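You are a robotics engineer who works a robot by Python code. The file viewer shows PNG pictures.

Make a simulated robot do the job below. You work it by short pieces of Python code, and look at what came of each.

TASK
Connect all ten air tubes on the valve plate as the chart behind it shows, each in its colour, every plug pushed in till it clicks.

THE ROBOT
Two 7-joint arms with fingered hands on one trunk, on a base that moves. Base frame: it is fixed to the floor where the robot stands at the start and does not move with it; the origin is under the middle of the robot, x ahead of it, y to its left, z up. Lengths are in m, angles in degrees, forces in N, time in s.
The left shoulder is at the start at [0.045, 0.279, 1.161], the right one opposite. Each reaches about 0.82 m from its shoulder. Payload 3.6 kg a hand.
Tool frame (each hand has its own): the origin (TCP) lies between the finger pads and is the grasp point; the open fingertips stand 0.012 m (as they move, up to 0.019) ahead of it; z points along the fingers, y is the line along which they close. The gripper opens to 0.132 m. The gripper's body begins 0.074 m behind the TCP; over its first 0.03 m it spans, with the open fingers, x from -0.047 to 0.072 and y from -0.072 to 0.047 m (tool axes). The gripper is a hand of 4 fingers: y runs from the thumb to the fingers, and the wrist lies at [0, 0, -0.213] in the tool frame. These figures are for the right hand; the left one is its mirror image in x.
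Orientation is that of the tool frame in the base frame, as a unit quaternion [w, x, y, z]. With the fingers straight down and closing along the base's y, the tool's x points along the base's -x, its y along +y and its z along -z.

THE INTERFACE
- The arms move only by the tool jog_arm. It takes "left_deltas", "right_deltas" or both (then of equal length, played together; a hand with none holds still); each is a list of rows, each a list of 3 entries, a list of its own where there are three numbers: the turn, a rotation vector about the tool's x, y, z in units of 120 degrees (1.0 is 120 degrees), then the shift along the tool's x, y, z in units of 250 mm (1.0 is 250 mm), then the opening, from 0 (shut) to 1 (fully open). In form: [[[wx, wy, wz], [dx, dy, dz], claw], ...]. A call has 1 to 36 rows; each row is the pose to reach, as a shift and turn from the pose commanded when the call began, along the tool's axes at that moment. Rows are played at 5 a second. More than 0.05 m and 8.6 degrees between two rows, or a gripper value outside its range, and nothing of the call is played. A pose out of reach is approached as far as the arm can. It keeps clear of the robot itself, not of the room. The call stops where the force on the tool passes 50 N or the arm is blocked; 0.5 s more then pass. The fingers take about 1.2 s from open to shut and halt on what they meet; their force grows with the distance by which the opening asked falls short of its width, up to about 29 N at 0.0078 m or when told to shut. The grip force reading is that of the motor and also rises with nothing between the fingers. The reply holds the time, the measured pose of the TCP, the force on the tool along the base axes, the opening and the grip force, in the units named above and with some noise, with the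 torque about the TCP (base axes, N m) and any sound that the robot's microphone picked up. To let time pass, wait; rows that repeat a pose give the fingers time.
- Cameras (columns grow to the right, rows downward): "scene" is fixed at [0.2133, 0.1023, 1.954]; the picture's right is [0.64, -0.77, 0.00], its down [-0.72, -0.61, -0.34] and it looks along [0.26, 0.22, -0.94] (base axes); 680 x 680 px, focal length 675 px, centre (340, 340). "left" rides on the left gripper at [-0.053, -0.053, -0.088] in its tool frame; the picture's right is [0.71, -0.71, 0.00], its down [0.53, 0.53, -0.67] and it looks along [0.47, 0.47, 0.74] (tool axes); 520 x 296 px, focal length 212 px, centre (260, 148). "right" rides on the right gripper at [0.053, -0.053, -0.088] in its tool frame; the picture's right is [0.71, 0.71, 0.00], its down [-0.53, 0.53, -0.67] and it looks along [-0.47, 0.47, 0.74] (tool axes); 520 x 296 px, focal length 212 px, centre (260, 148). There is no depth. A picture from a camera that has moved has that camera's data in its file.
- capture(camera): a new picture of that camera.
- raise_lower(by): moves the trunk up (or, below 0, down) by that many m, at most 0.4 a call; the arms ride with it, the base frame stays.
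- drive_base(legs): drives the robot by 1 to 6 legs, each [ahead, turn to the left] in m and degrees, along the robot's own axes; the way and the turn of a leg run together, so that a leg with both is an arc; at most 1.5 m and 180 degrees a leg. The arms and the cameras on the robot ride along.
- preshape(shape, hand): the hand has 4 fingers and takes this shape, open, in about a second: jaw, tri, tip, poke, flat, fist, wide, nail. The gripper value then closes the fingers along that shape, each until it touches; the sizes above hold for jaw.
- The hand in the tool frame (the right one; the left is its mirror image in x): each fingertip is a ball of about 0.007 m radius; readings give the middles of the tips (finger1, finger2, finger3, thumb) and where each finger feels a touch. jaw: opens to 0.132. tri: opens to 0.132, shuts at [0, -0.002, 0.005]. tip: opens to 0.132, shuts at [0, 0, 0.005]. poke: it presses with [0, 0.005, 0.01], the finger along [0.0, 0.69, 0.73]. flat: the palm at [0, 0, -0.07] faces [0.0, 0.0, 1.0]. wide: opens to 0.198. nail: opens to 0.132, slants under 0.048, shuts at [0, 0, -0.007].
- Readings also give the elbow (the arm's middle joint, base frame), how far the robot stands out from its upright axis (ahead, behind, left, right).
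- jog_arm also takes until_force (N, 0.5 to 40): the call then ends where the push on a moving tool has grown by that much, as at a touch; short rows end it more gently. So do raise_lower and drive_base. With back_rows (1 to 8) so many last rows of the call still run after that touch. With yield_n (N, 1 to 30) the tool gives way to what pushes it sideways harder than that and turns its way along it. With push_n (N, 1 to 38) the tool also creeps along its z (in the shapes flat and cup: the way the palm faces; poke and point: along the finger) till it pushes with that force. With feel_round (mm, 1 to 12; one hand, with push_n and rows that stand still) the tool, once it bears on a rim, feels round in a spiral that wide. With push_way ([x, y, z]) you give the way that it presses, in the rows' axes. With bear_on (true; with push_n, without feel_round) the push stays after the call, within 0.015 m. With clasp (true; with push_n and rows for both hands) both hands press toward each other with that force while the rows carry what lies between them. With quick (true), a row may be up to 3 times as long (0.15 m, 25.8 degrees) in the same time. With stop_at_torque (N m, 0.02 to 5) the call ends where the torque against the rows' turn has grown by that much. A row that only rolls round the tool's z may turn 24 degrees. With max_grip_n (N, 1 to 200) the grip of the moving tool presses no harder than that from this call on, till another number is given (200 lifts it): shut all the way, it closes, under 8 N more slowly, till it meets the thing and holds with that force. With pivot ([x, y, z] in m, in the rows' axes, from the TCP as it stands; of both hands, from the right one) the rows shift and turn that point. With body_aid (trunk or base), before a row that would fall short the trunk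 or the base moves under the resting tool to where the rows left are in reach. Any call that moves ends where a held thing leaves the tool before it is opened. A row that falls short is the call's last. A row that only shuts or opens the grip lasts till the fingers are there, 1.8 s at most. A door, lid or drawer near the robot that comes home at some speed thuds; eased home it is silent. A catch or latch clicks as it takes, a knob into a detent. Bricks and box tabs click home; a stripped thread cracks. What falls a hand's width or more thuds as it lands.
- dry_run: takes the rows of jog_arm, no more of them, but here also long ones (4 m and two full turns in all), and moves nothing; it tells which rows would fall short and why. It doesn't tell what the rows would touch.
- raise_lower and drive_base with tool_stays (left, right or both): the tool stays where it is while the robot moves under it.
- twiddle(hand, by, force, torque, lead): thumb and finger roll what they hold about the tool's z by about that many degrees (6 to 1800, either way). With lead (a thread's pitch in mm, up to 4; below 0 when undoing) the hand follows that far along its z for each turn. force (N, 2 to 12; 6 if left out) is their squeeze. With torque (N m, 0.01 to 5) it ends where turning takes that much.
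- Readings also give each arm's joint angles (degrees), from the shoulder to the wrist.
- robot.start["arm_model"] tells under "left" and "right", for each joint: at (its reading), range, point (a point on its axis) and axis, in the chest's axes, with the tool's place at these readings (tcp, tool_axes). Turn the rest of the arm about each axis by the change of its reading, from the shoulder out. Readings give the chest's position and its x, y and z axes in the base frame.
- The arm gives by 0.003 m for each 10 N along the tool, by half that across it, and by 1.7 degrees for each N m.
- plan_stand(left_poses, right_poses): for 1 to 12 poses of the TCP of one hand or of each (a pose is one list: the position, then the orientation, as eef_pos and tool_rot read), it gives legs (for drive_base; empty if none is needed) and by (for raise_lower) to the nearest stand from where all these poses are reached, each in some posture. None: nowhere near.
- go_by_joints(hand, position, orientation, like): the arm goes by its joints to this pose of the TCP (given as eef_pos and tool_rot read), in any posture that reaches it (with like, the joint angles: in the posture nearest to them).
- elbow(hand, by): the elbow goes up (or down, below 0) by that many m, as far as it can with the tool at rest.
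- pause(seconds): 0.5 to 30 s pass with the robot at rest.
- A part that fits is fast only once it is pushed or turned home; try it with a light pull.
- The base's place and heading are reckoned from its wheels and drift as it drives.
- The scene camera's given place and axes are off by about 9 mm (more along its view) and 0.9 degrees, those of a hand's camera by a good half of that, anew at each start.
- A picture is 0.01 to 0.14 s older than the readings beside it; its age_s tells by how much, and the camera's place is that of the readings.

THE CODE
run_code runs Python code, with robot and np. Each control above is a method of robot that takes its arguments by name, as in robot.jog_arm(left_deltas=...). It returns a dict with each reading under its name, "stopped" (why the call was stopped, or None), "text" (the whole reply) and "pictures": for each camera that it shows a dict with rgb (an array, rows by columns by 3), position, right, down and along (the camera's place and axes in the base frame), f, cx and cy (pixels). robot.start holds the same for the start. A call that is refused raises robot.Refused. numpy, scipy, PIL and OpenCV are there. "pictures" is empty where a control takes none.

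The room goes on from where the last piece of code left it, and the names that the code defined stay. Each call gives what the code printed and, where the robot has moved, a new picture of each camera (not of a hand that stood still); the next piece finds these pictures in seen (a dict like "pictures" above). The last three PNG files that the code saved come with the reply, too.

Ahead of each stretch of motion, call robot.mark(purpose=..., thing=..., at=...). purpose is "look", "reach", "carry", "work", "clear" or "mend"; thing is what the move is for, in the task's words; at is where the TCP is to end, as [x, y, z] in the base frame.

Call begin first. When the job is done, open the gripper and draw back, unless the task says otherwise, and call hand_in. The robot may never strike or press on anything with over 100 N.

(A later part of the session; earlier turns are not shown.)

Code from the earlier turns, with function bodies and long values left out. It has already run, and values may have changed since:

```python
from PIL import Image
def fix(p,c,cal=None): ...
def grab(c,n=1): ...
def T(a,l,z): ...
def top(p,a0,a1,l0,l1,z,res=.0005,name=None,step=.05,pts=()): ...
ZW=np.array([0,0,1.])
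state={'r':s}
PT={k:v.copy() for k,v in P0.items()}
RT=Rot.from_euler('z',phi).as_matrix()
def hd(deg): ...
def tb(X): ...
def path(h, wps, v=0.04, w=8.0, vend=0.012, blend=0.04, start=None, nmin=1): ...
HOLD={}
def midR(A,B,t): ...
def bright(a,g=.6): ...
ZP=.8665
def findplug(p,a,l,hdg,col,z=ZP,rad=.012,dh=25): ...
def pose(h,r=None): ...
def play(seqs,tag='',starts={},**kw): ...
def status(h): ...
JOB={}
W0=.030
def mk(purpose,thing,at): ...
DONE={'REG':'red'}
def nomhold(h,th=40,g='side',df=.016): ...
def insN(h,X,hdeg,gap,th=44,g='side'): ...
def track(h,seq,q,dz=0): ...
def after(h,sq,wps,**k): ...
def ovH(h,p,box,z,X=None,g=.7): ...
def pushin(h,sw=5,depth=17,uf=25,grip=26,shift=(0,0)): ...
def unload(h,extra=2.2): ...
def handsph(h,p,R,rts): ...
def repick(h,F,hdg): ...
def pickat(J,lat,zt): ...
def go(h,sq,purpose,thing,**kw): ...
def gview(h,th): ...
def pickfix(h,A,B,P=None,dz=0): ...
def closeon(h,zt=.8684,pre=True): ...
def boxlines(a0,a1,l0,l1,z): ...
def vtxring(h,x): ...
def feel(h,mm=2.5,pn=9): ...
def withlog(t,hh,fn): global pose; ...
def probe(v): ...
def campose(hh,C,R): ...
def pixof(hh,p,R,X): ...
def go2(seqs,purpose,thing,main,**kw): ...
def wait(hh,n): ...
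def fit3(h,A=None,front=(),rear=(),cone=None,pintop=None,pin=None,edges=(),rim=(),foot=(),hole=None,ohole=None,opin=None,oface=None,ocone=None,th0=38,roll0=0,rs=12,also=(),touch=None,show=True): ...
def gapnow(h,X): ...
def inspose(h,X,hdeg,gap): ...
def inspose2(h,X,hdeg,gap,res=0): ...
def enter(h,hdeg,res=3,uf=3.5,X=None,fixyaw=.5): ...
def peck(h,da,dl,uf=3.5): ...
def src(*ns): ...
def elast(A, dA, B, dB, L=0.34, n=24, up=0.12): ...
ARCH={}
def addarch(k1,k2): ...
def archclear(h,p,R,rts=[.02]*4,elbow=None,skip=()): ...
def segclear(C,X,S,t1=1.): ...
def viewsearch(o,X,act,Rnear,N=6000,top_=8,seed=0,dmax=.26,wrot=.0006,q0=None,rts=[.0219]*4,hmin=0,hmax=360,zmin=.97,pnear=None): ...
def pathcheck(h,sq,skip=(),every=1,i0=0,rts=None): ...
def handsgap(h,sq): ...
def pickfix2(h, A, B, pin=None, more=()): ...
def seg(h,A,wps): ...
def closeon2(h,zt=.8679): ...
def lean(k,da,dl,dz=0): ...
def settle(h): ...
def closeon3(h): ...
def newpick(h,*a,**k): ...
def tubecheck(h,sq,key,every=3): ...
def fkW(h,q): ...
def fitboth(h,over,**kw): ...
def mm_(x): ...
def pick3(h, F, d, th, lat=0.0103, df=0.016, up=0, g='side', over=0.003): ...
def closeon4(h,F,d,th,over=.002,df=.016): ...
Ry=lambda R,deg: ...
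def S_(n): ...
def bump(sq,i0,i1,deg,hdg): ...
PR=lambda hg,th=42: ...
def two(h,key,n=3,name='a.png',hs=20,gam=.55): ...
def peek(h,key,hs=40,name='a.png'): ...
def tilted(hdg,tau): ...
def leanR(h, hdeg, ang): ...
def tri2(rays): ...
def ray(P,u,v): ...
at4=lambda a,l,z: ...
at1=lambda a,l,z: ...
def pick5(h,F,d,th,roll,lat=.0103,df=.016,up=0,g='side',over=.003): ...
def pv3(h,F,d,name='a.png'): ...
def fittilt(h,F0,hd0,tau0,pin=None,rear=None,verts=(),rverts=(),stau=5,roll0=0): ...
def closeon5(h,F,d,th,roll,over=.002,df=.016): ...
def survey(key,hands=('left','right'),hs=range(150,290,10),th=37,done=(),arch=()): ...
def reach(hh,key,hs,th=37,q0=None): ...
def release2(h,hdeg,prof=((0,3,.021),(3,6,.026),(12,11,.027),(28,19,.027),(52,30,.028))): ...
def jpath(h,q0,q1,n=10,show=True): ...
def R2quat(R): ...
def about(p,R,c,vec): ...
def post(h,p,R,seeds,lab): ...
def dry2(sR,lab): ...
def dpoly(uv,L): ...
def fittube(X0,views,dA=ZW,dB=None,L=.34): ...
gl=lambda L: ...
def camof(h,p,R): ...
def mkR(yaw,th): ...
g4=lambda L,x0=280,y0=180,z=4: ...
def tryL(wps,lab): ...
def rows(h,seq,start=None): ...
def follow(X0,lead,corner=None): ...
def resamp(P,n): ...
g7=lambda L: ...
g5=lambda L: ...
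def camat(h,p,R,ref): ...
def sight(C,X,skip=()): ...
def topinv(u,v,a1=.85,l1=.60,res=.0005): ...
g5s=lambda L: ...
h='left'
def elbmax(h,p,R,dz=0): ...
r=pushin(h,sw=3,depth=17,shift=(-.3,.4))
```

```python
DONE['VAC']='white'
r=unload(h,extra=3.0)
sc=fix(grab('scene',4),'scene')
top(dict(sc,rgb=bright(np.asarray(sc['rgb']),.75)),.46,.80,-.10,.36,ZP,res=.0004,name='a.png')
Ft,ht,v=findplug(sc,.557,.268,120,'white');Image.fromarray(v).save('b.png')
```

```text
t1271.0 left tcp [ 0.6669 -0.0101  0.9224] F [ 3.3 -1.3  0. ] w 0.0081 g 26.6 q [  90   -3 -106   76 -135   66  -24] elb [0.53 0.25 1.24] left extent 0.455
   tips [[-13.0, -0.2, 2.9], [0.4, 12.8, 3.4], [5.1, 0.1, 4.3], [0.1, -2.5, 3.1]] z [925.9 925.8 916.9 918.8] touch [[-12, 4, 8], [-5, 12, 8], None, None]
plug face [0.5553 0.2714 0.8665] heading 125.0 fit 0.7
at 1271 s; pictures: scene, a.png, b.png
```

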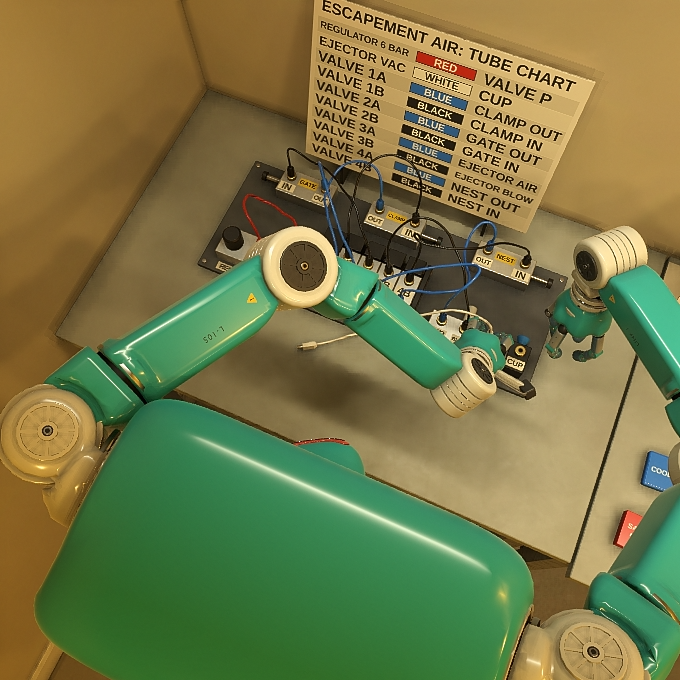

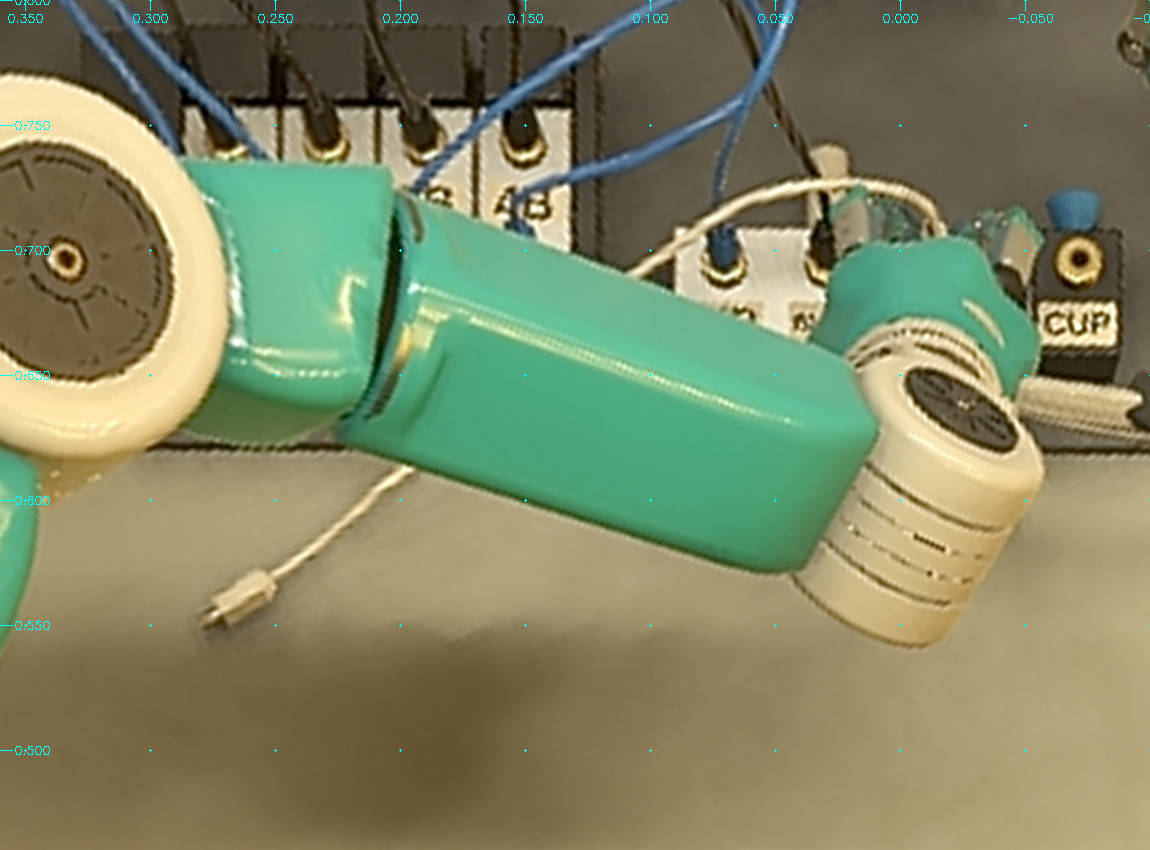

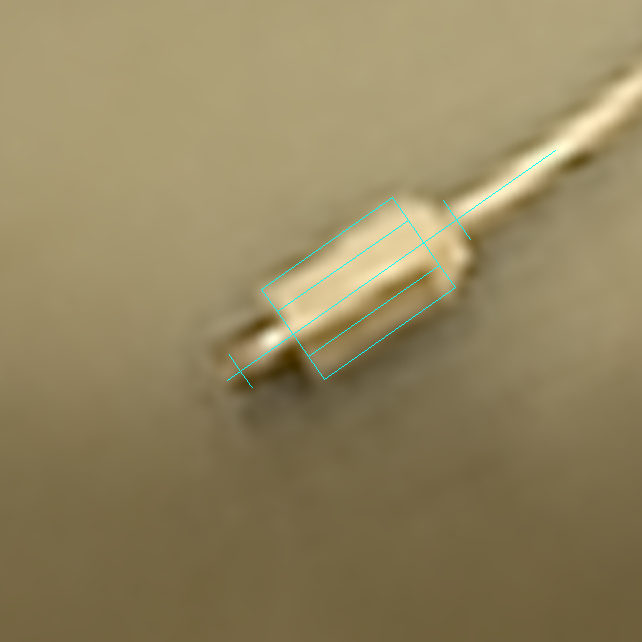

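```python
Ft=T(.5556,.2712,.8668);dt=tilted(121,5)
ARCH['VAC','tr']=elast(PT['VAC']+[0,0,.0237],ZW,Ft-dt*.0237,-dt,L=.33);print((ARCH['VAC','tr']@RT).round(3)[::3])
ph,Rh=pick5(h,Ft,dt,44,0,.0125,up=.010,over=.002);p0,R0=pose(h)
sq0=[(p0+hd(hh)*x/1000+[0,0,z/1000],R0,w) for hh,x,z,w in ((176,0,3,.021),(176,3,6,.026),(176,12,11,.027),(173,28,19,.027),(168,52,30,.028))]
wps=[(T(.565,.04,.975),midR(R0,Rh,.1),.028),(T(.515,.14,.975),midR(R0,Rh,.5),.028),(T(.52,.25,.945),midR(R0,Rh,.9),W0),(ph+T(-.006,.006,.02),Rh,W0),(ph,Rh,W0)]
sqL=after(h,sq0,wps)
Q,E,EL,M=track(h,sqL,np.array(state['r'][h+'_joint angles']))
for i in range(0,len(sqL),2):print(i,tb(sqL[i][0]).round(3),Q[i].round(),E[i].round(4),EL[i].round(2),archclear(h,*sqL[i][:2],[.021]*4,T(*EL[i]))[:2])
pathcheck(h,sqL,skip=('VAC',),i0=3)
print(robot.dry_run(left_deltas=rows('left',sqL))['text'][:200])
pC,RC=insN(h,PT['CUP'],153,.008,41);pr,Rr_=pose('right')
cvC=viewsearch('right',PT['CUP'],(pC,RC),[Rr_],N=20000,hmin=260,hmax=355,q0=np.array(state['r']['right_joint angles']),dmax=.22,zmin=.93,top_=6,pnear=pr)
```

```text
[[ 0.68  -0.011  0.93 ]
 [ 0.672  0.011  0.962]
 [ 0.658  0.048  0.972]
 [ 0.643  0.086  0.964]
 [ 0.629  0.12   0.946]
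 [ 0.616  0.152  0.924]
 [ 0.602  0.184  0.901]
 [ 0.587  0.216  0.881]
 [ 0.568  0.251  0.869]]
0 [ 0.667 -0.01   0.925] [  89.   -3. -106.   76. -135.   67.  -24.] 0.0 [0.53 0.25 1.24] [('VAC-tr', -5, 'f2.1.8'), ('B3-BLOW', 9, 'f2.1.2')]
2 [ 0.655 -0.009  0.933] [  89.   -2. -104.   80. -136.   70.  -23.] 0.0 [0.53 0.25 1.24] [('VAC-tr', -7, 'f2.1.2'), ('B3-BLOW', 14, 'f2.1.0')]
4 [0.616 0.001 0.952] [  92.    0. -103.   91. -136.   76.  -17.] 0.0 [0.53 0.26 1.26] [('VAC-tr', 23, 'f2.1.0'), ('B3-BLOW', 47, 'f2.0.0')]
6 [0.572 0.035 0.972] [  97.    6. -102.  105. -128.   77.  -18.] 0.0 [0.54 0.28 1.29] [('VAC-tr', 54, 'f2.0.8'), ('B3-BLOW', 91, 'f2.0.0')]
8 [0.545 0.08  0.975] [  99.   13. -102.  111. -115.   71.  -31.] 0.0 [0.55 0.31 1.32] [('VAC-tr', 66, 'f2.1.0'), ('A3-AIR', 117, 'f2.1.0')]
10 [0.524 0.123 0.975] [  99.   19. -102.  114. -102.   69.  -49.] 0.0 [0.55 0.34 1.33] [('VAC-tr', 76, 'f2.1.0'), ('A3-AIR', 121, 'f2.2.0')]
12 [0.516 0.168 0.967] [  97.   23. -103.  111.  -90.   71.  -69.] 0.0 [0.55 0.37 1.32] [('VAC-tr', 75, 'f2.1.0'), ('A3-AIR', 115, 'f2.2.0')]
14 [0.518 0.216 0.954] [  93.   26. -105.  105.  -82.   78.  -89.] 0.0 [0.56 0.39 1.3 ] [('VAC-tr', 67, 'f2.1.0'), ('A3-AIR', 107, 'f2.2.0')]
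16 [0.53  0.256 0.935] [  87.   25. -106.   95.  -78.   87. -107.] 0.0 [0.56 0.39 1.27] [('VAC-tr', 48, 'f2.1.0'), ('A2-GO', 90, 'f2.2.0')]
18 [0.556 0.267 0.902] [  82.   20. -107.   81.  -80.   92. -119.] 0.0 [0.55 0.38 1.23] [('VAC-tr', 18, 'f2.0.0'), ('A3-AIR', 41, 'palm')]
left 20 rows; err 0.0000 margin 20 elbow l 0.25..0.39 [(4, 'VAC-tr', 'f2.1.0', 3), (10.7, 'table', 'f1.0.0', 19), (18.8, 'plate', 'f2.1.5', 19), (24.8, 'valve', 'f2.2.0', 19), (25.2, 'BLOW', 'f2.0.0', 3), (25.9, 'ejector', 'f3.0.0', 3)]
every row is in reach
left fingertips at the last pose, as now bent (base frame): [[0.453, 0.407, 0.884], [0.465, 0.421, 0.884], [0.453, 0.424, 0.891], [0.451, 0.419, 0.891]]
0 cost 0.160 az 299 el 46 d 0.172 rot 20 [52. 84.] tcp [ 0.658 -0.174  0.946] z [-0.06 -0.07 -1.  ] ('table', 72.1, 'f4.0.0') ('VAC-tr', 127, 'f4.2.0') [  55   51  -61   95 -107   91   11] [ 0.47 -0.37  1.19]
1 cost 0.160 az 312 el 48 d 0.164 rot 10 [68. 53.] tcp [ 0.676 -0.169  0.944] z [-0.05 -0.   -1.  ] ('cup', 65.6, 'f4.1.0') ('VAC-tr', 117, 'f4.1.8') [  56   50  -60   91 -105   88  -11] [ 0.48 -0.37  1.19]
2 cost 0.164 az 314 el 51 d 0.169 rot 15 [28. 54.] tcp [ 0.688 -0.18   0.95 ] z [ 0.06 -0.1  -0.99] ('cup', 74.5, 'f4.1.0') ('VAC-tr', 124, 'f4.2.0') [  56   50  -61   94 -113   89  -14] [ 0.48 -0.37  1.19]
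3 cost 0.165 az 290 el 33 d 0.183 rot 41 [41. 63.] tcp [ 0.632 -0.174  0.963] z [-0.44  0.12 -0.89] ('table', 83.7, 'f4.0.0') ('VAC-tr', 139, 'f3.1.5') [ 59  49 -62  79 -83  99  18] [ 0.49 -0.36  1.19]
4 cost 0.166 az 295 el 28 d 0.176 rot 45 [91. 28.] tcp [ 0.644 -0.164  0.964] z [-0.51  0.33 -0.79] ('cup', 78.2, 'f4.0.2') ('VAC-tr', 130, 'f4.1.0') [ 58  46 -61  66 -72  99   3] [ 0.49 -0.35  1.19]
5 cost 0.170 az 295 el 44 d 0.194 rot 21 [36. 58.] tcp [ 0.65  -0.19   0.966] z [-0.16 -0.04 -0.99] ('table', 91.1, 'f4.0.0') ('VAC-tr', 150, 'f4.1.8') [ 57  53 -60  93 -99  94  10] [ 0.47 -0.38  1.2 ]
175 candidates {'ik': 1}
at 1271 s; pictures: scene
```

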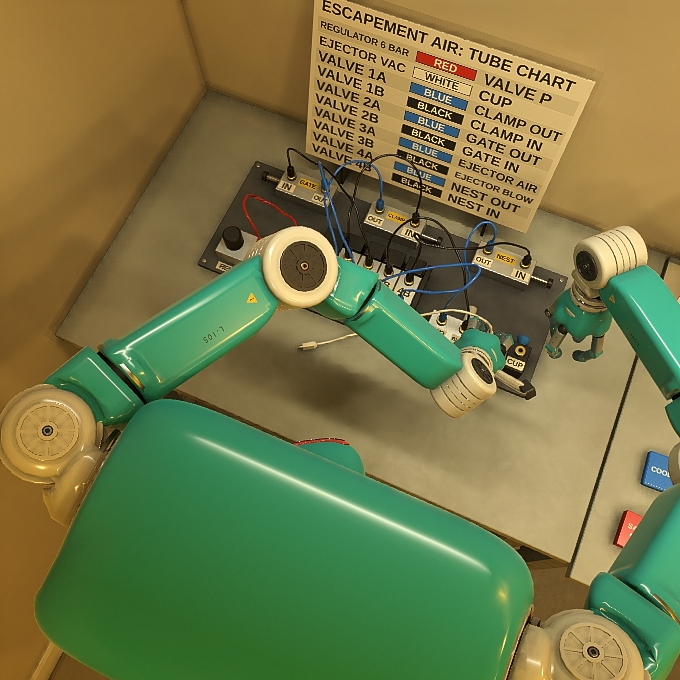

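```python
JOB[h]=dict(h=h,g='side',thing='white tube, free plug for CUP',th=44,ztouch=JOB[h].get('ztouch'))
pv_=pr+T(-.006,-.052,-.003)
So=handsph('right',pv_,Rr_,[.022]*4);S=handsph('left',pC,RC,[.013]*4);print('gap at CUP',min(np.linalg.norm(a[1]-b[1])-a[2]-b[2] for a in S for b in So))
sqR=path('right',[(pv_,Rr_,None)],v=.02,w=4,nmin=5)
r=go2({'left':sqL,'right':sqR},'reach',JOB[h]['thing'],'left',max_grip_n=7)
if r:pv3(h,Ft,dt)
```

```text
gap at CUP 0.050212480399892526
left rows 20 err 0.0 margins [71. 20. 40. 30. 28. 23. 52.] elbow l 0.25 0.393
right rows 20 err 0.0 margins [106.  62.  80.  66.  61.  17. 156.] elbow l -0.335 -0.306
hands apart 0.047
t1275.5 left tcp [0.5578 0.2646 0.8936] F [-0.6 -0.9 -0.7] w 0.0289 g 0.1 q [  83   18 -109   79  -78   90 -120] elb [0.55 0.37 1.23] left extent 0.448
   tips [[-21.9, -0.1, 4.7], [-0.4, 21.7, 5.8], [21.0, -0.5, 5.3], [-0.2, -21.2, 4.5]] z [880.3 879.2 899.1 899.5] touch []
at 1275 s; pictures: scene, right, left, a.png
```

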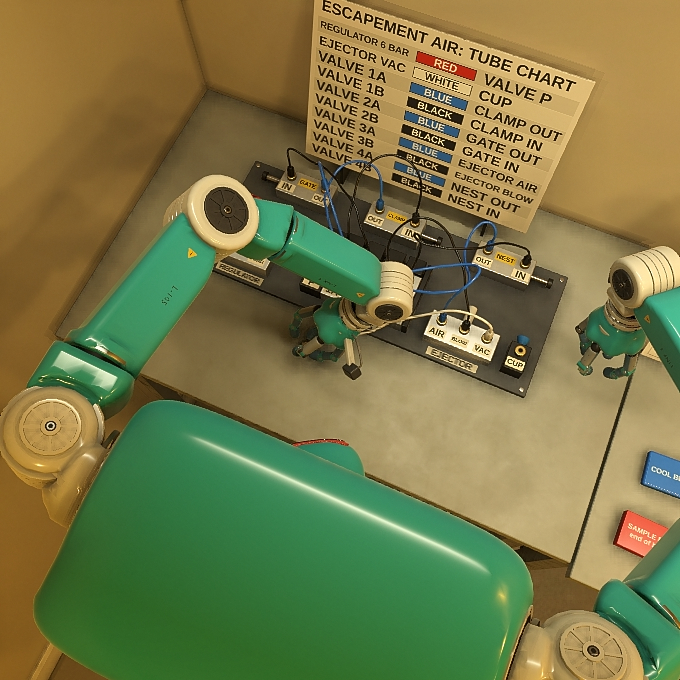

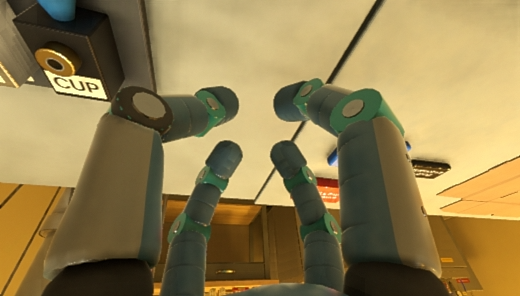

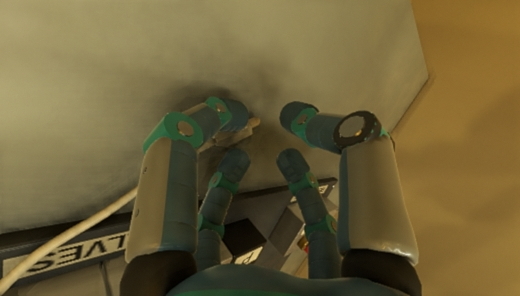

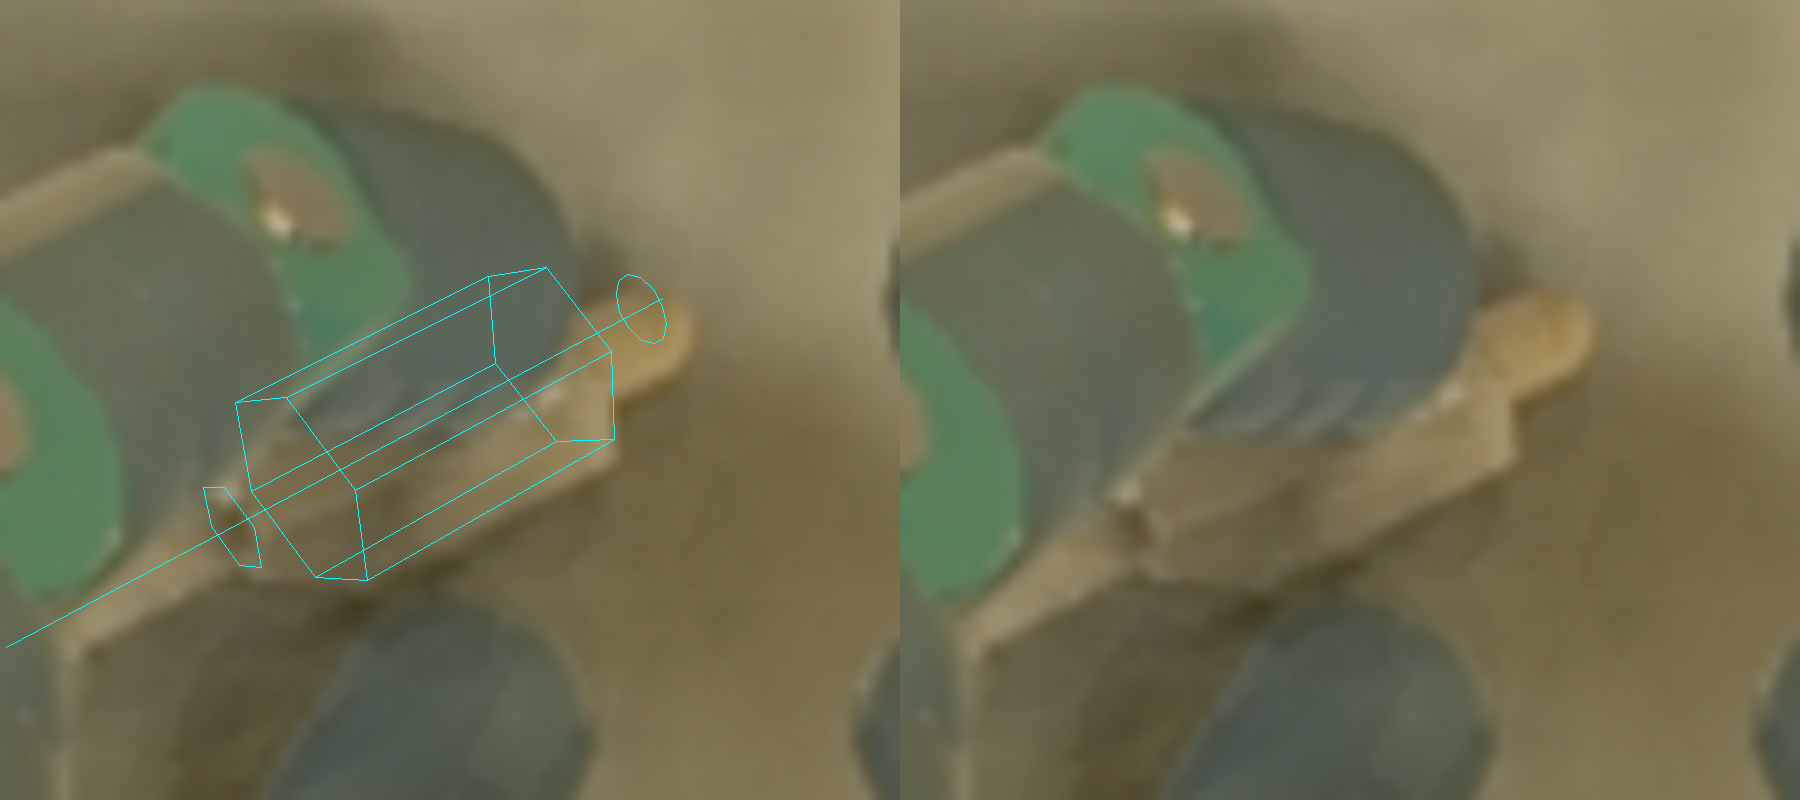

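```python
J=newpick(h,T(.5556,.2712,ZP),121,41,df=.0155)
F,hg=pickfix(h,(362,592),(617,458));print(tb(F),hg)
J=repick(h,F,(hg+121)/2)
p0,R0=pose(h);mk('reach',J['thing'],pickat(J,.0155,.868))
r=play({h:[(pickat(J,.0155,.8755),J['R'],W0)]},max_grip_n=7)
settle(h)
```

```text
axial 0.6 far 1.9 yaw 2.5 [ 0.2 -0.  -0.2  0.   0.1]
[0.5569 0.2727 0.8665] 123.47190859166147
  >> stopped in row 7 (left hand): the force on the tool changed by as much as was asked; the commanded pose now lies on the row's line, as far along as the tool got
t1278.0 left tcp [0.5627 0.2642 0.8814] F [0.1 0.4 2.8] w 0.029 g 0.1 q [  81   16 -110   73  -78   91 -122] elb [0.55 0.36 1.22] left extent 0.444
   tips [[-20.6, -0.5, 4.8], [0.2, 21.4, 5.5], [21.0, -0.5, 5.3], [-0.2, -21.2, 4.5]] z [868.5 867.5 887.4 887.7] touch [[-27, 4, 8], [-4, 26, 9], None, None]
tip z at touch 0.8681
at 1278 s; pictures: scene, left, a.png
```

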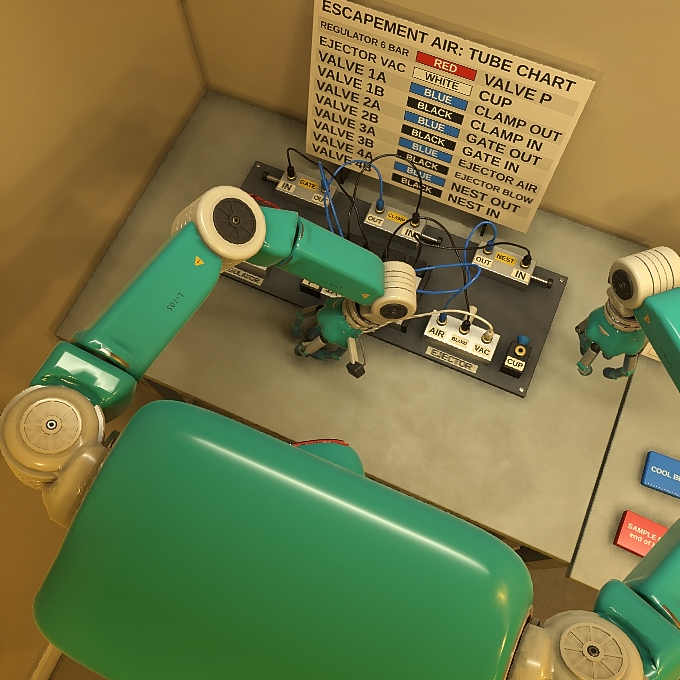

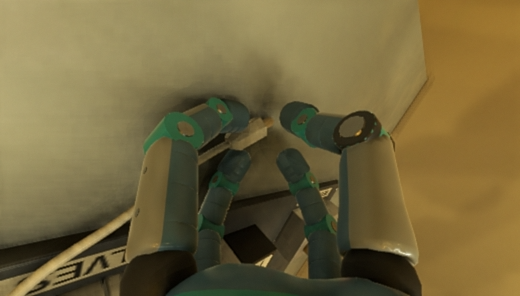

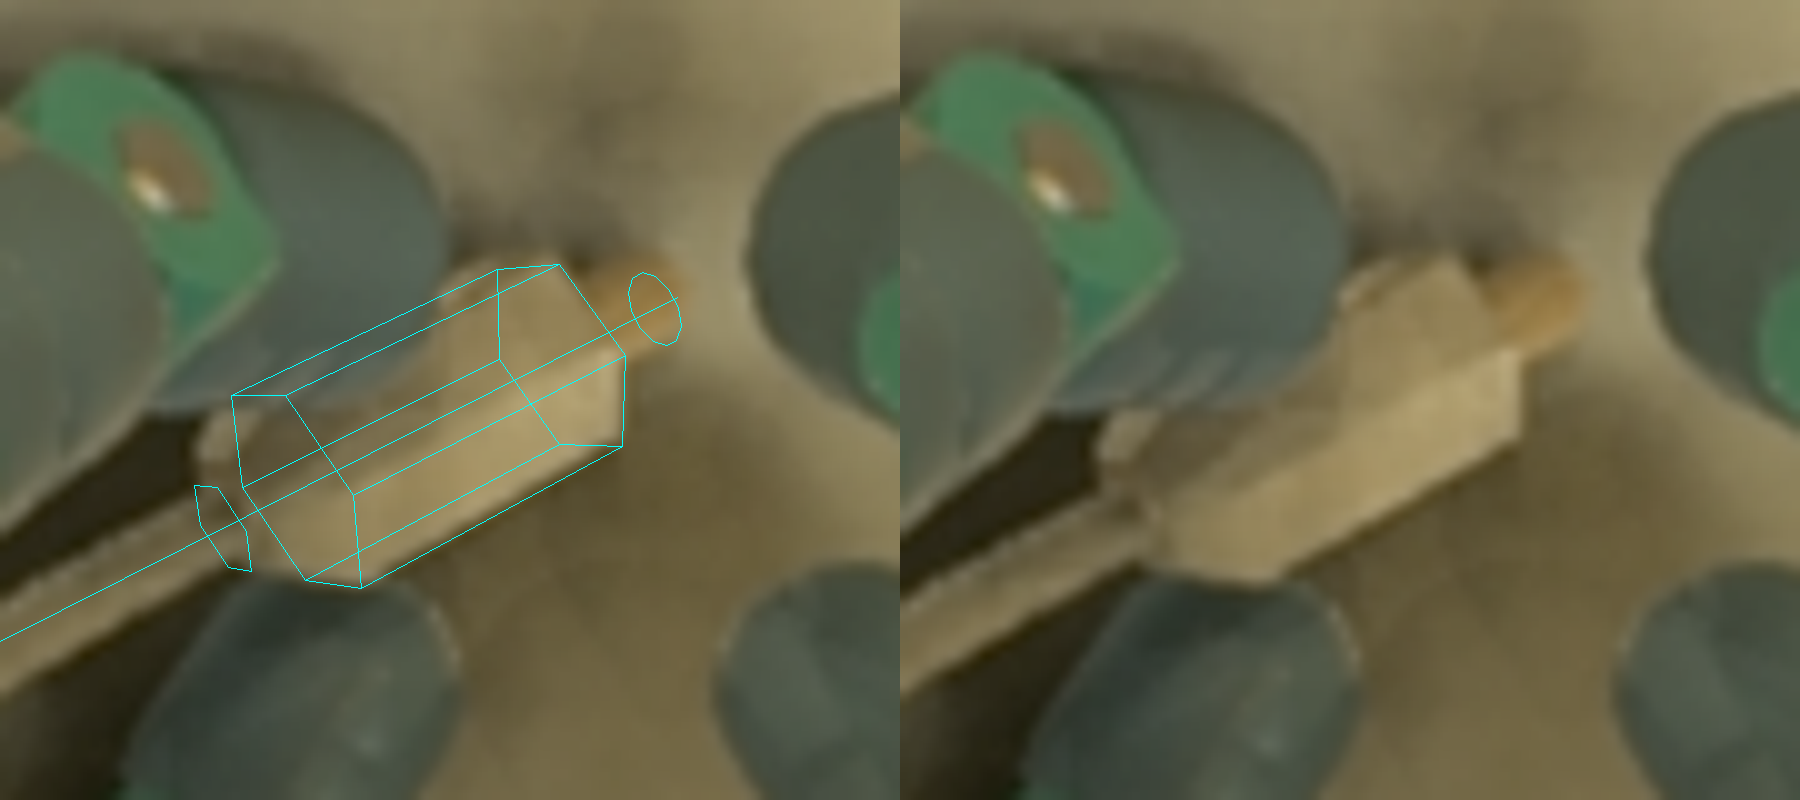

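```python
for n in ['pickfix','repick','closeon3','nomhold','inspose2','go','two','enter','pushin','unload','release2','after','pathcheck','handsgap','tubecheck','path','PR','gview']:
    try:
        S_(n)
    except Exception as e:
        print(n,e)
print(h, JOB['left'].keys())
status('left'); status('right')
```

```text
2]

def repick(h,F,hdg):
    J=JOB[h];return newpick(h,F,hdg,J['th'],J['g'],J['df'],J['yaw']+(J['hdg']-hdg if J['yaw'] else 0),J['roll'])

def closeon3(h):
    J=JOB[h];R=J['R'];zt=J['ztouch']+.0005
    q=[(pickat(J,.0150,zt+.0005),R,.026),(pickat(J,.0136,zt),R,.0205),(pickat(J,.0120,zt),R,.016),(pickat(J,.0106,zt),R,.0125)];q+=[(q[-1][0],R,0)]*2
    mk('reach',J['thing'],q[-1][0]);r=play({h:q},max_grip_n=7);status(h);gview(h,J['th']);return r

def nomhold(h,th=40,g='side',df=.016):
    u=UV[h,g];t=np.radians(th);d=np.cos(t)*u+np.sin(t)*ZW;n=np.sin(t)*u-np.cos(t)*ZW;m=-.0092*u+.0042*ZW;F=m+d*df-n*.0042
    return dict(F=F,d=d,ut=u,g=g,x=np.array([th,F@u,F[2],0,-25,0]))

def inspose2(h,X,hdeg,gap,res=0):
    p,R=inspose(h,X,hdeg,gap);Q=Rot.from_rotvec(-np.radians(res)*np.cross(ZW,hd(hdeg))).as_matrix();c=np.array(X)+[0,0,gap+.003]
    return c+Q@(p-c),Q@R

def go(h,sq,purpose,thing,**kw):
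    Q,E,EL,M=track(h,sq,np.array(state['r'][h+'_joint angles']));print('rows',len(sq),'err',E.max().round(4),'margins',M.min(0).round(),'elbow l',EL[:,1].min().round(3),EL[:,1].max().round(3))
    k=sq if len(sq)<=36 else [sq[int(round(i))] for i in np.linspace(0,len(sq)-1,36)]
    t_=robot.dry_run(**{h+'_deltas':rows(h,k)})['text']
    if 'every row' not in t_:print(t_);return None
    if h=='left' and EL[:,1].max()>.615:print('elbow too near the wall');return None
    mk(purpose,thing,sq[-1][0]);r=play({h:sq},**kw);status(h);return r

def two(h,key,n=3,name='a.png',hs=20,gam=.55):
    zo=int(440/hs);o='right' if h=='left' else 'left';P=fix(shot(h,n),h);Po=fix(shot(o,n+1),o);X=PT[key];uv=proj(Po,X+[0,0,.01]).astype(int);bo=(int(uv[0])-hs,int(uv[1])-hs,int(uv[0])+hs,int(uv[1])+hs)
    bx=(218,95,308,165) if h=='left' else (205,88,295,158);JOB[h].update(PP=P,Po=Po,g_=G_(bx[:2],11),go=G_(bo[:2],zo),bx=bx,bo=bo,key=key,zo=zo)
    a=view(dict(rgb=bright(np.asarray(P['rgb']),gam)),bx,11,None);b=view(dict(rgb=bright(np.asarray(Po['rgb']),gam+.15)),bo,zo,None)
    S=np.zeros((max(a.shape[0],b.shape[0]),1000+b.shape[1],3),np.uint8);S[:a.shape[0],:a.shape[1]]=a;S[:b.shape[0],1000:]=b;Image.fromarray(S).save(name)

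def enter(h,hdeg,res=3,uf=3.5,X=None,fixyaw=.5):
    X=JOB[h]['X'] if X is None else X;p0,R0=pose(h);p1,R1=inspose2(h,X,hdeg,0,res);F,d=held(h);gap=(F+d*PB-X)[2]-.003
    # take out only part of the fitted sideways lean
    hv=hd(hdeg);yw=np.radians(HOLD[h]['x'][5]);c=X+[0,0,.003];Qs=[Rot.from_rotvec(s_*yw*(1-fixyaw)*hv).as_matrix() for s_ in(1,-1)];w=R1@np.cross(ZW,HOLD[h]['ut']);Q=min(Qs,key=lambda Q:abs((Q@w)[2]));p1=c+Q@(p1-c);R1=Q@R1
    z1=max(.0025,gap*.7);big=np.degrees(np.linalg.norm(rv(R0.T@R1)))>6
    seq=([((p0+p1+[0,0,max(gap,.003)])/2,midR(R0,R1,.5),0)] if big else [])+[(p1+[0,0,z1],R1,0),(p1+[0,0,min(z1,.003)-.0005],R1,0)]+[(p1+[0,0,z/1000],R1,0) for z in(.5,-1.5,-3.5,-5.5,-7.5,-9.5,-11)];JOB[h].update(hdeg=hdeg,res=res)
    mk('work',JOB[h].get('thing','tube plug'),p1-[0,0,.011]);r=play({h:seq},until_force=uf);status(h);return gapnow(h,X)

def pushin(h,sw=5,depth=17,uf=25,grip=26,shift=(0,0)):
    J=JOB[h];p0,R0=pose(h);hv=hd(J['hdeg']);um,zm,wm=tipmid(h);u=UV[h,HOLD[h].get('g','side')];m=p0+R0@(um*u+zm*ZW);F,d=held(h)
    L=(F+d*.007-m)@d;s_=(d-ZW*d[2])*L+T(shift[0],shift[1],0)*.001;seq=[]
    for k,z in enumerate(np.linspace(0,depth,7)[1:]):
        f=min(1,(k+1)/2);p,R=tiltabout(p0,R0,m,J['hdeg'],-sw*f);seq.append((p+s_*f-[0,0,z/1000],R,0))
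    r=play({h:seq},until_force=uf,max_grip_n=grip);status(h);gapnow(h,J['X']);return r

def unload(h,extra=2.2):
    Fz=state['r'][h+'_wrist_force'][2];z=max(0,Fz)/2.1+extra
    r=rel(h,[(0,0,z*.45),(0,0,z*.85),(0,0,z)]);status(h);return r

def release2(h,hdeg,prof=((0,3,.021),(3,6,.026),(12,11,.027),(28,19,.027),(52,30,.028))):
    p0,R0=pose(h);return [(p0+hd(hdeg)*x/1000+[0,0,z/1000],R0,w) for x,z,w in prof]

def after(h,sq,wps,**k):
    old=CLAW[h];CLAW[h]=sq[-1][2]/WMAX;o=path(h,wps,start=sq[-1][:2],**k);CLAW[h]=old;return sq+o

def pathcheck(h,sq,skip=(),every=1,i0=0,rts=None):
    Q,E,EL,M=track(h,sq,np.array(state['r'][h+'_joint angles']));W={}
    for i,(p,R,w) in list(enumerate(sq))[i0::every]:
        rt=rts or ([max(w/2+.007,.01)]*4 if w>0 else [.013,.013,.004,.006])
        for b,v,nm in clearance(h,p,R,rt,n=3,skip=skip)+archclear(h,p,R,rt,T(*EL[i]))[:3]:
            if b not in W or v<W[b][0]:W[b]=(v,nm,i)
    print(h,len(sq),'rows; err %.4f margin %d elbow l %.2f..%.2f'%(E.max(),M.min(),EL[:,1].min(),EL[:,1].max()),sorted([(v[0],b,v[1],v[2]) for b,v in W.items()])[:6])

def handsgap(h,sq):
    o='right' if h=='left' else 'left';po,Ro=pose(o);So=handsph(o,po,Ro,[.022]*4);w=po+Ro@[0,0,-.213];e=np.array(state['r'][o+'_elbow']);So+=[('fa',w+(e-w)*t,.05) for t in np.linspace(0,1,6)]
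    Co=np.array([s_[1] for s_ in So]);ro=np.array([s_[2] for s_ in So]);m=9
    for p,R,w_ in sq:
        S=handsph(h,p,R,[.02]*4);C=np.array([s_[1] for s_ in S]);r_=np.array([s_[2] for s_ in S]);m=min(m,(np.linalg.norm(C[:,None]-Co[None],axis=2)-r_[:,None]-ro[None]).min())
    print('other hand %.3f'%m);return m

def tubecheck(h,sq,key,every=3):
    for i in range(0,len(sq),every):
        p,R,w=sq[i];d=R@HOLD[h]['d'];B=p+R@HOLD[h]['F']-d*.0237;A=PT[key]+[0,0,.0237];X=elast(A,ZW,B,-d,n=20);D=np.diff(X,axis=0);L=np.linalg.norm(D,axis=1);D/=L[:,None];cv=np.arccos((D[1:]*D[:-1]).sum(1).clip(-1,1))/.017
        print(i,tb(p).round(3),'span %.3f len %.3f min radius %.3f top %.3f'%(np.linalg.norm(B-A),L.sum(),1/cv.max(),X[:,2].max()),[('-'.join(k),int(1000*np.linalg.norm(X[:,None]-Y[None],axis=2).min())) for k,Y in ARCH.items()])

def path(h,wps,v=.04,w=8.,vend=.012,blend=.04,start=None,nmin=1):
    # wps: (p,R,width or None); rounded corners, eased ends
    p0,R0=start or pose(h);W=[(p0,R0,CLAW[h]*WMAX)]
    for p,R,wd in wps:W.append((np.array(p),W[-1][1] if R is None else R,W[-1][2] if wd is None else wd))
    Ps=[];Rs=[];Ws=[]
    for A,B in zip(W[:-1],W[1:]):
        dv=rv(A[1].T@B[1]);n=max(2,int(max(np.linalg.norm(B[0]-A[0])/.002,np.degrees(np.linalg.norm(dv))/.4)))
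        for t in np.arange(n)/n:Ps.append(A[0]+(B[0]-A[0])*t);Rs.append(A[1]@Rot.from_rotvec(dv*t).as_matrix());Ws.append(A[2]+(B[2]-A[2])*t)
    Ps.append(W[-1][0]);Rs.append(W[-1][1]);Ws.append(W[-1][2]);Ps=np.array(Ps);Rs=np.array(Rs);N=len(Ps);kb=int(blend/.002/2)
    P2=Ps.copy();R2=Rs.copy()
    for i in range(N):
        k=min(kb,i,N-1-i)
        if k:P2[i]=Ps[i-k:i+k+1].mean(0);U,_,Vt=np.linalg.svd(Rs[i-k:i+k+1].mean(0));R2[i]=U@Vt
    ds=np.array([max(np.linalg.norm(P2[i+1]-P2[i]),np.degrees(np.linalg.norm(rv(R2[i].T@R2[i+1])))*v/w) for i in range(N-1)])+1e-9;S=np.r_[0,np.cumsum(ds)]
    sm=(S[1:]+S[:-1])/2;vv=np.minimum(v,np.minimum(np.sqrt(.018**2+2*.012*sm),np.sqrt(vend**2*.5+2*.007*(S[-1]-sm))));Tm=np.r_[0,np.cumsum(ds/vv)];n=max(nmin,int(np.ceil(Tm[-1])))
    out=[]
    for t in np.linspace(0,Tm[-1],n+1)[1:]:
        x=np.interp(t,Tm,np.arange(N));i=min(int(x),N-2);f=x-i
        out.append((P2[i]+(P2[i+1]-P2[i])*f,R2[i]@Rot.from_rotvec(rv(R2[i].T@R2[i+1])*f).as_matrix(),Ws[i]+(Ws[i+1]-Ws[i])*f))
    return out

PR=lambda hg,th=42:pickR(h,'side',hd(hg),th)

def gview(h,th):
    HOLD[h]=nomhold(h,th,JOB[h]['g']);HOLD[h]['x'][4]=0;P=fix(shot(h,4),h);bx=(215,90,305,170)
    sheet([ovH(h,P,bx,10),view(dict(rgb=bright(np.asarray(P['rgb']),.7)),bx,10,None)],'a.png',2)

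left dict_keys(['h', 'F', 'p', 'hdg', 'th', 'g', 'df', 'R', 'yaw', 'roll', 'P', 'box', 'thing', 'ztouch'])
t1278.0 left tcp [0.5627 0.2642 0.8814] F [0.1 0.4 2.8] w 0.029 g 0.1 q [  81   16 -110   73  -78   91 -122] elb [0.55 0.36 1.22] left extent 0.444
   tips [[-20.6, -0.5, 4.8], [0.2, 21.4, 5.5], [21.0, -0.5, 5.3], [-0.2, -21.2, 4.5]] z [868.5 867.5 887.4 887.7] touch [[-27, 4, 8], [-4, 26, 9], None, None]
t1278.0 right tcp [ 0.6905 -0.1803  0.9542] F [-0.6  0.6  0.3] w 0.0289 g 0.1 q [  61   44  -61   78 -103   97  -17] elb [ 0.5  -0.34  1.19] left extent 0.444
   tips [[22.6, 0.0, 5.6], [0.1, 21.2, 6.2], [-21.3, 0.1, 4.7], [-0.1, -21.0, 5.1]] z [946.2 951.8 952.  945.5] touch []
at 1278 s; pictures: none, as the robot has not moved
```

```python
h='left'
F,hg=pickfix(h,(366,583),(620,438)); print(tb(F) if len(F)==3 else F,hg, tb(JOB[h]['F']),JOB[h]['hdg'])
```

```text
axial -0.2 far -0.7 yaw 1.5 [-0.  0.  0.  0.  0.]
[0.5564 0.2721 0.8665] 123.71799119121411 [0.5569 0.2727 0.8665] 122.23595429583074
at 1278 s; pictures: none, as the robot has not moved
```

```python
J=repick(h,F,hg); r=closeon3(h)
```

```text
t1285.0 left tcp [0.5627 0.2638 0.8803] F [-0.2 -0.2 -0. ] w 0.0157 g 7.3 q [  81   16 -110   72  -77   92 -121] elb [0.55 0.36 1.22] left extent 0.444
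   tips [[-13.8, 0.4, 4.5], [-0.2, 13.8, 4.2], [5.4, 0.0, 1.5], [0.2, -9.1, 2.2]] z [870.3 870.7 881.7 883. ] touch [[-12, 5, 9], [-4, 13, 9], None, None]
at 1286 s; pictures: scene, left, a.png
```

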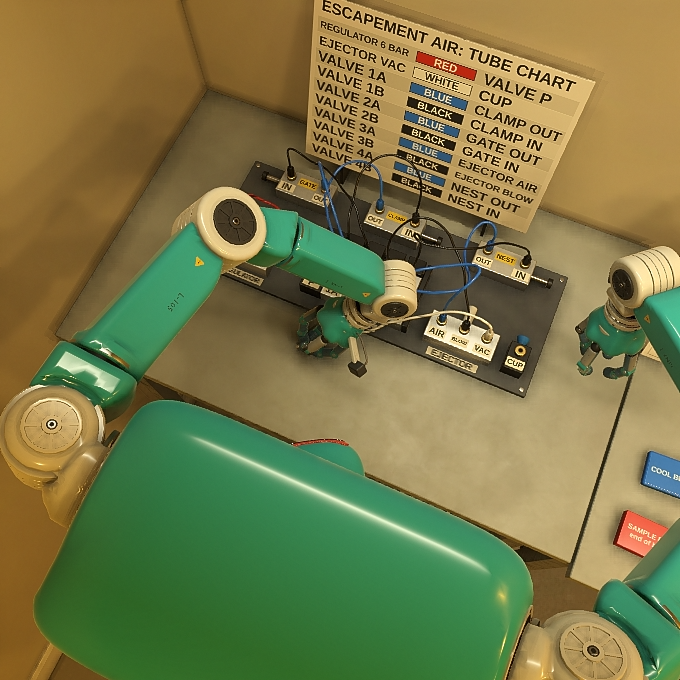

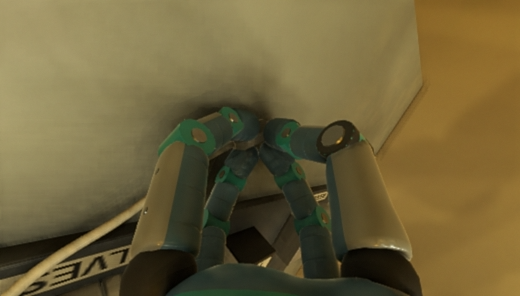

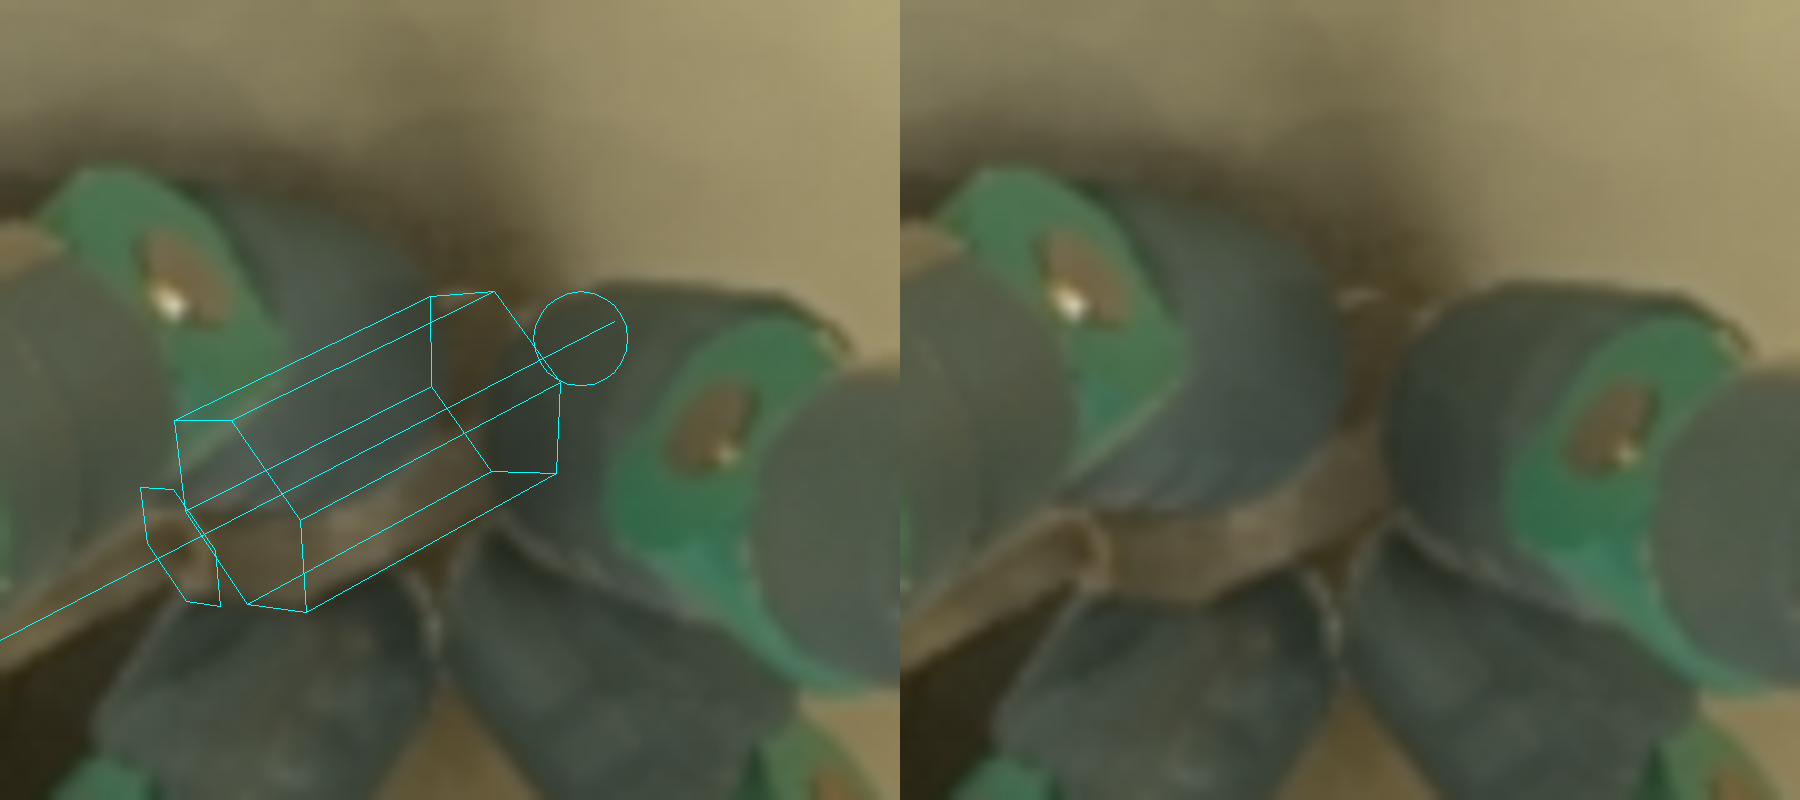

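```python
HOLD[h]=nomhold(h,40,'side',.0145);HOLD[h]['x'][4]=0
ARCH.pop(('VAC','tr'),None)
print(list(ARCH))
p0,R0=pose(h)
for hdeg in (146,152,158):
    pH,RH=inspose2(h,PT['CUP'],hdeg,.009,4)
    wps=[(T(.555,.258,.915),R0,0),(T(.55,.15,.965),PR(140,5),0),(T(.60,.0,.968),PR(158,-32),0),(pH+T(-.012,.004,.012),RH,0),(pH,RH,0)]
    sq=path(h,wps,v=.035,w=7)
    print(hdeg,tb(pH));pathcheck(h,sq,i0=4);handsgap(h,sq)
tubecheck(h,sq,'VAC')
```

```text
[('REG', 'P'), ('A1', 'CO'), ('B1', 'CI'), ('A2', 'GO'), ('B2', 'GI'), ('B3', 'BLOW'), ('A4', 'NO'), ('B4', 'NI'), ('A3', 'AIR')]
146 [ 0.67   -0.0611  0.9373]
left 18 rows; err 0.0000 margin 16 elbow l 0.27..0.38 [(12.5, 'VAC', 'f3.1.5', 17), (18.3, 'CUP', 'f4.0.0', 17), (25.6, 'cup', 'f4.0.0', 17), (44, 'B3-BLOW', 'f3.2.0', 17), (47.0, 'ejector', 'f3.0.0', 14), (60.2, 'BLOW', 'f2.0.2', 13)]
other hand 0.049
152 [ 0.6694 -0.0622  0.9373]
left 17 rows; err 0.0000 margin 18 elbow l 0.26..0.38 [(17.1, 'VAC', 'f3.1.5', 16), (18.3, 'CUP', 'f4.0.0', 16), (25.6, 'cup', 'f4.0.0', 16), (42.2, 'ejector', 'f3.0.5', 14), (49, 'B3-BLOW', 'f3.2.0', 16), (62.9, 'BLOW', 'f2.0.0', 12)]
other hand 0.046
158 [ 0.6688 -0.0634  0.9373]
left 17 rows; err 0.0000 margin 18 elbow l 0.24..0.38 [(18.3, 'CUP', 'f4.0.0', 16), (21.7, 'VAC', 'f3.1.2', 16), (25.6, 'cup', 'f4.0.0', 16), (42.4, 'ejector', 'f3.0.5', 14), (55, 'B3-BLOW', 'f3.2.0', 16), (63.0, 'BLOW', 'f2.0.0', 12)]
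other hand 0.043
0 [0.558 0.259 0.903] span 0.286 len 0.340 min radius 0.065 top 0.989 [('REG-P', 131), ('A1-CO', 108), ('B1-CI', 146), ('A2-GO', 87), ('B2-GI', 127), ('B3-BLOW', 30), ('A4-NO', 58), ('B4-NI', 104), ('A3-AIR', 48)]
3 [0.553 0.204 0.94 ] span 0.233 len 0.340 min radius 0.072 top 1.035 [('REG-P', 160), ('A1-CO', 134), ('B1-CI', 169), ('A2-GO', 111), ('B2-GI', 149), ('B3-BLOW', 40), ('A4-NO', 78), ('B4-NI', 103), ('A3-AIR', 59)]
6 [0.552 0.145 0.964] span 0.186 len 0.340 min radius 0.062 top 1.067 [('REG-P', 204), ('A1-CO', 174), ('B1-CI', 205), ('A2-GO', 147), ('B2-GI', 182), ('B3-BLOW', 40), ('A4-NO', 80), ('B4-NI', 109), ('A3-AIR', 66)]
9 [0.577 0.07  0.967] span 0.120 len 0.340 min radius 0.047 top 1.086 [('REG-P', 257), ('A1-CO', 222), ('B1-CI', 244), ('A2-GO', 188), ('B2-GI', 214), ('B3-BLOW', 40), ('A4-NO', 80), ('B4-NI', 108), ('A3-AIR', 72)]
12 [ 0.608 -0.008  0.965] span 0.072 len 0.340 min radius 0.041 top 1.091 [('REG-P', 311), ('A1-CO', 272), ('B1-CI', 230), ('A2-GO', 233), ('B2-GI', 238), ('B3-BLOW', 40), ('A4-NO', 75), ('B4-NI', 83), ('A3-AIR', 52)]
15 [ 0.661 -0.06   0.945] span 0.062 len 0.340 min radius 0.041 top 1.087 [('REG-P', 290), ('A1-CO', 256), ('B1-CI', 232), ('A2-GO', 218), ('B2-GI', 223), ('B3-BLOW', 37), ('A4-NO', 72), ('B4-NI', 96), ('A3-AIR', 52)]
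at 1288 s; pictures: none, as the robot has not moved
```

```python
pH,RH=inspose2(h,PT['CUP'],154,.009,4)
wps=[(T(.555,.258,.915),R0,0),(T(.55,.15,.965),PR(140,5),0),(T(.60,.0,.968),PR(158,-32),0),(pH+T(-.012,.004,.012),RH,0),(pH,RH,0)]
sq=path(h,wps,v=.03,w=6.5)
r=go(h,sq,'carry','white tube plug (CUP end)',max_grip_n=9)
print(r and r['stopped'])
two(h,'CUP',n=4,hs=28)
```

```text
rows 18 err 0.0 margins [70. 20. 37. 40. 19. 23. 53.] elbow l 0.252 0.379
t1294.2 left tcp [ 0.6695 -0.0624  0.9353] F [-1.3  0.1 -0.7] w 0.0152 g 9.5 q [  87   -3 -104   75 -147   56  -34] elb [0.52 0.25 1.23] left extent 0.454
   tips [[-13.2, -0.2, 3.8], [0.2, 13.3, 3.9], [4.6, -0.2, 0.1], [-0.2, -8.3, 1.9]] z [939.2 939.2 932.7 929.8] touch [[-13, 4, 10], [-4, 12, 9], None, None]
None
at 1297 s; pictures: scene, left, a.png
```

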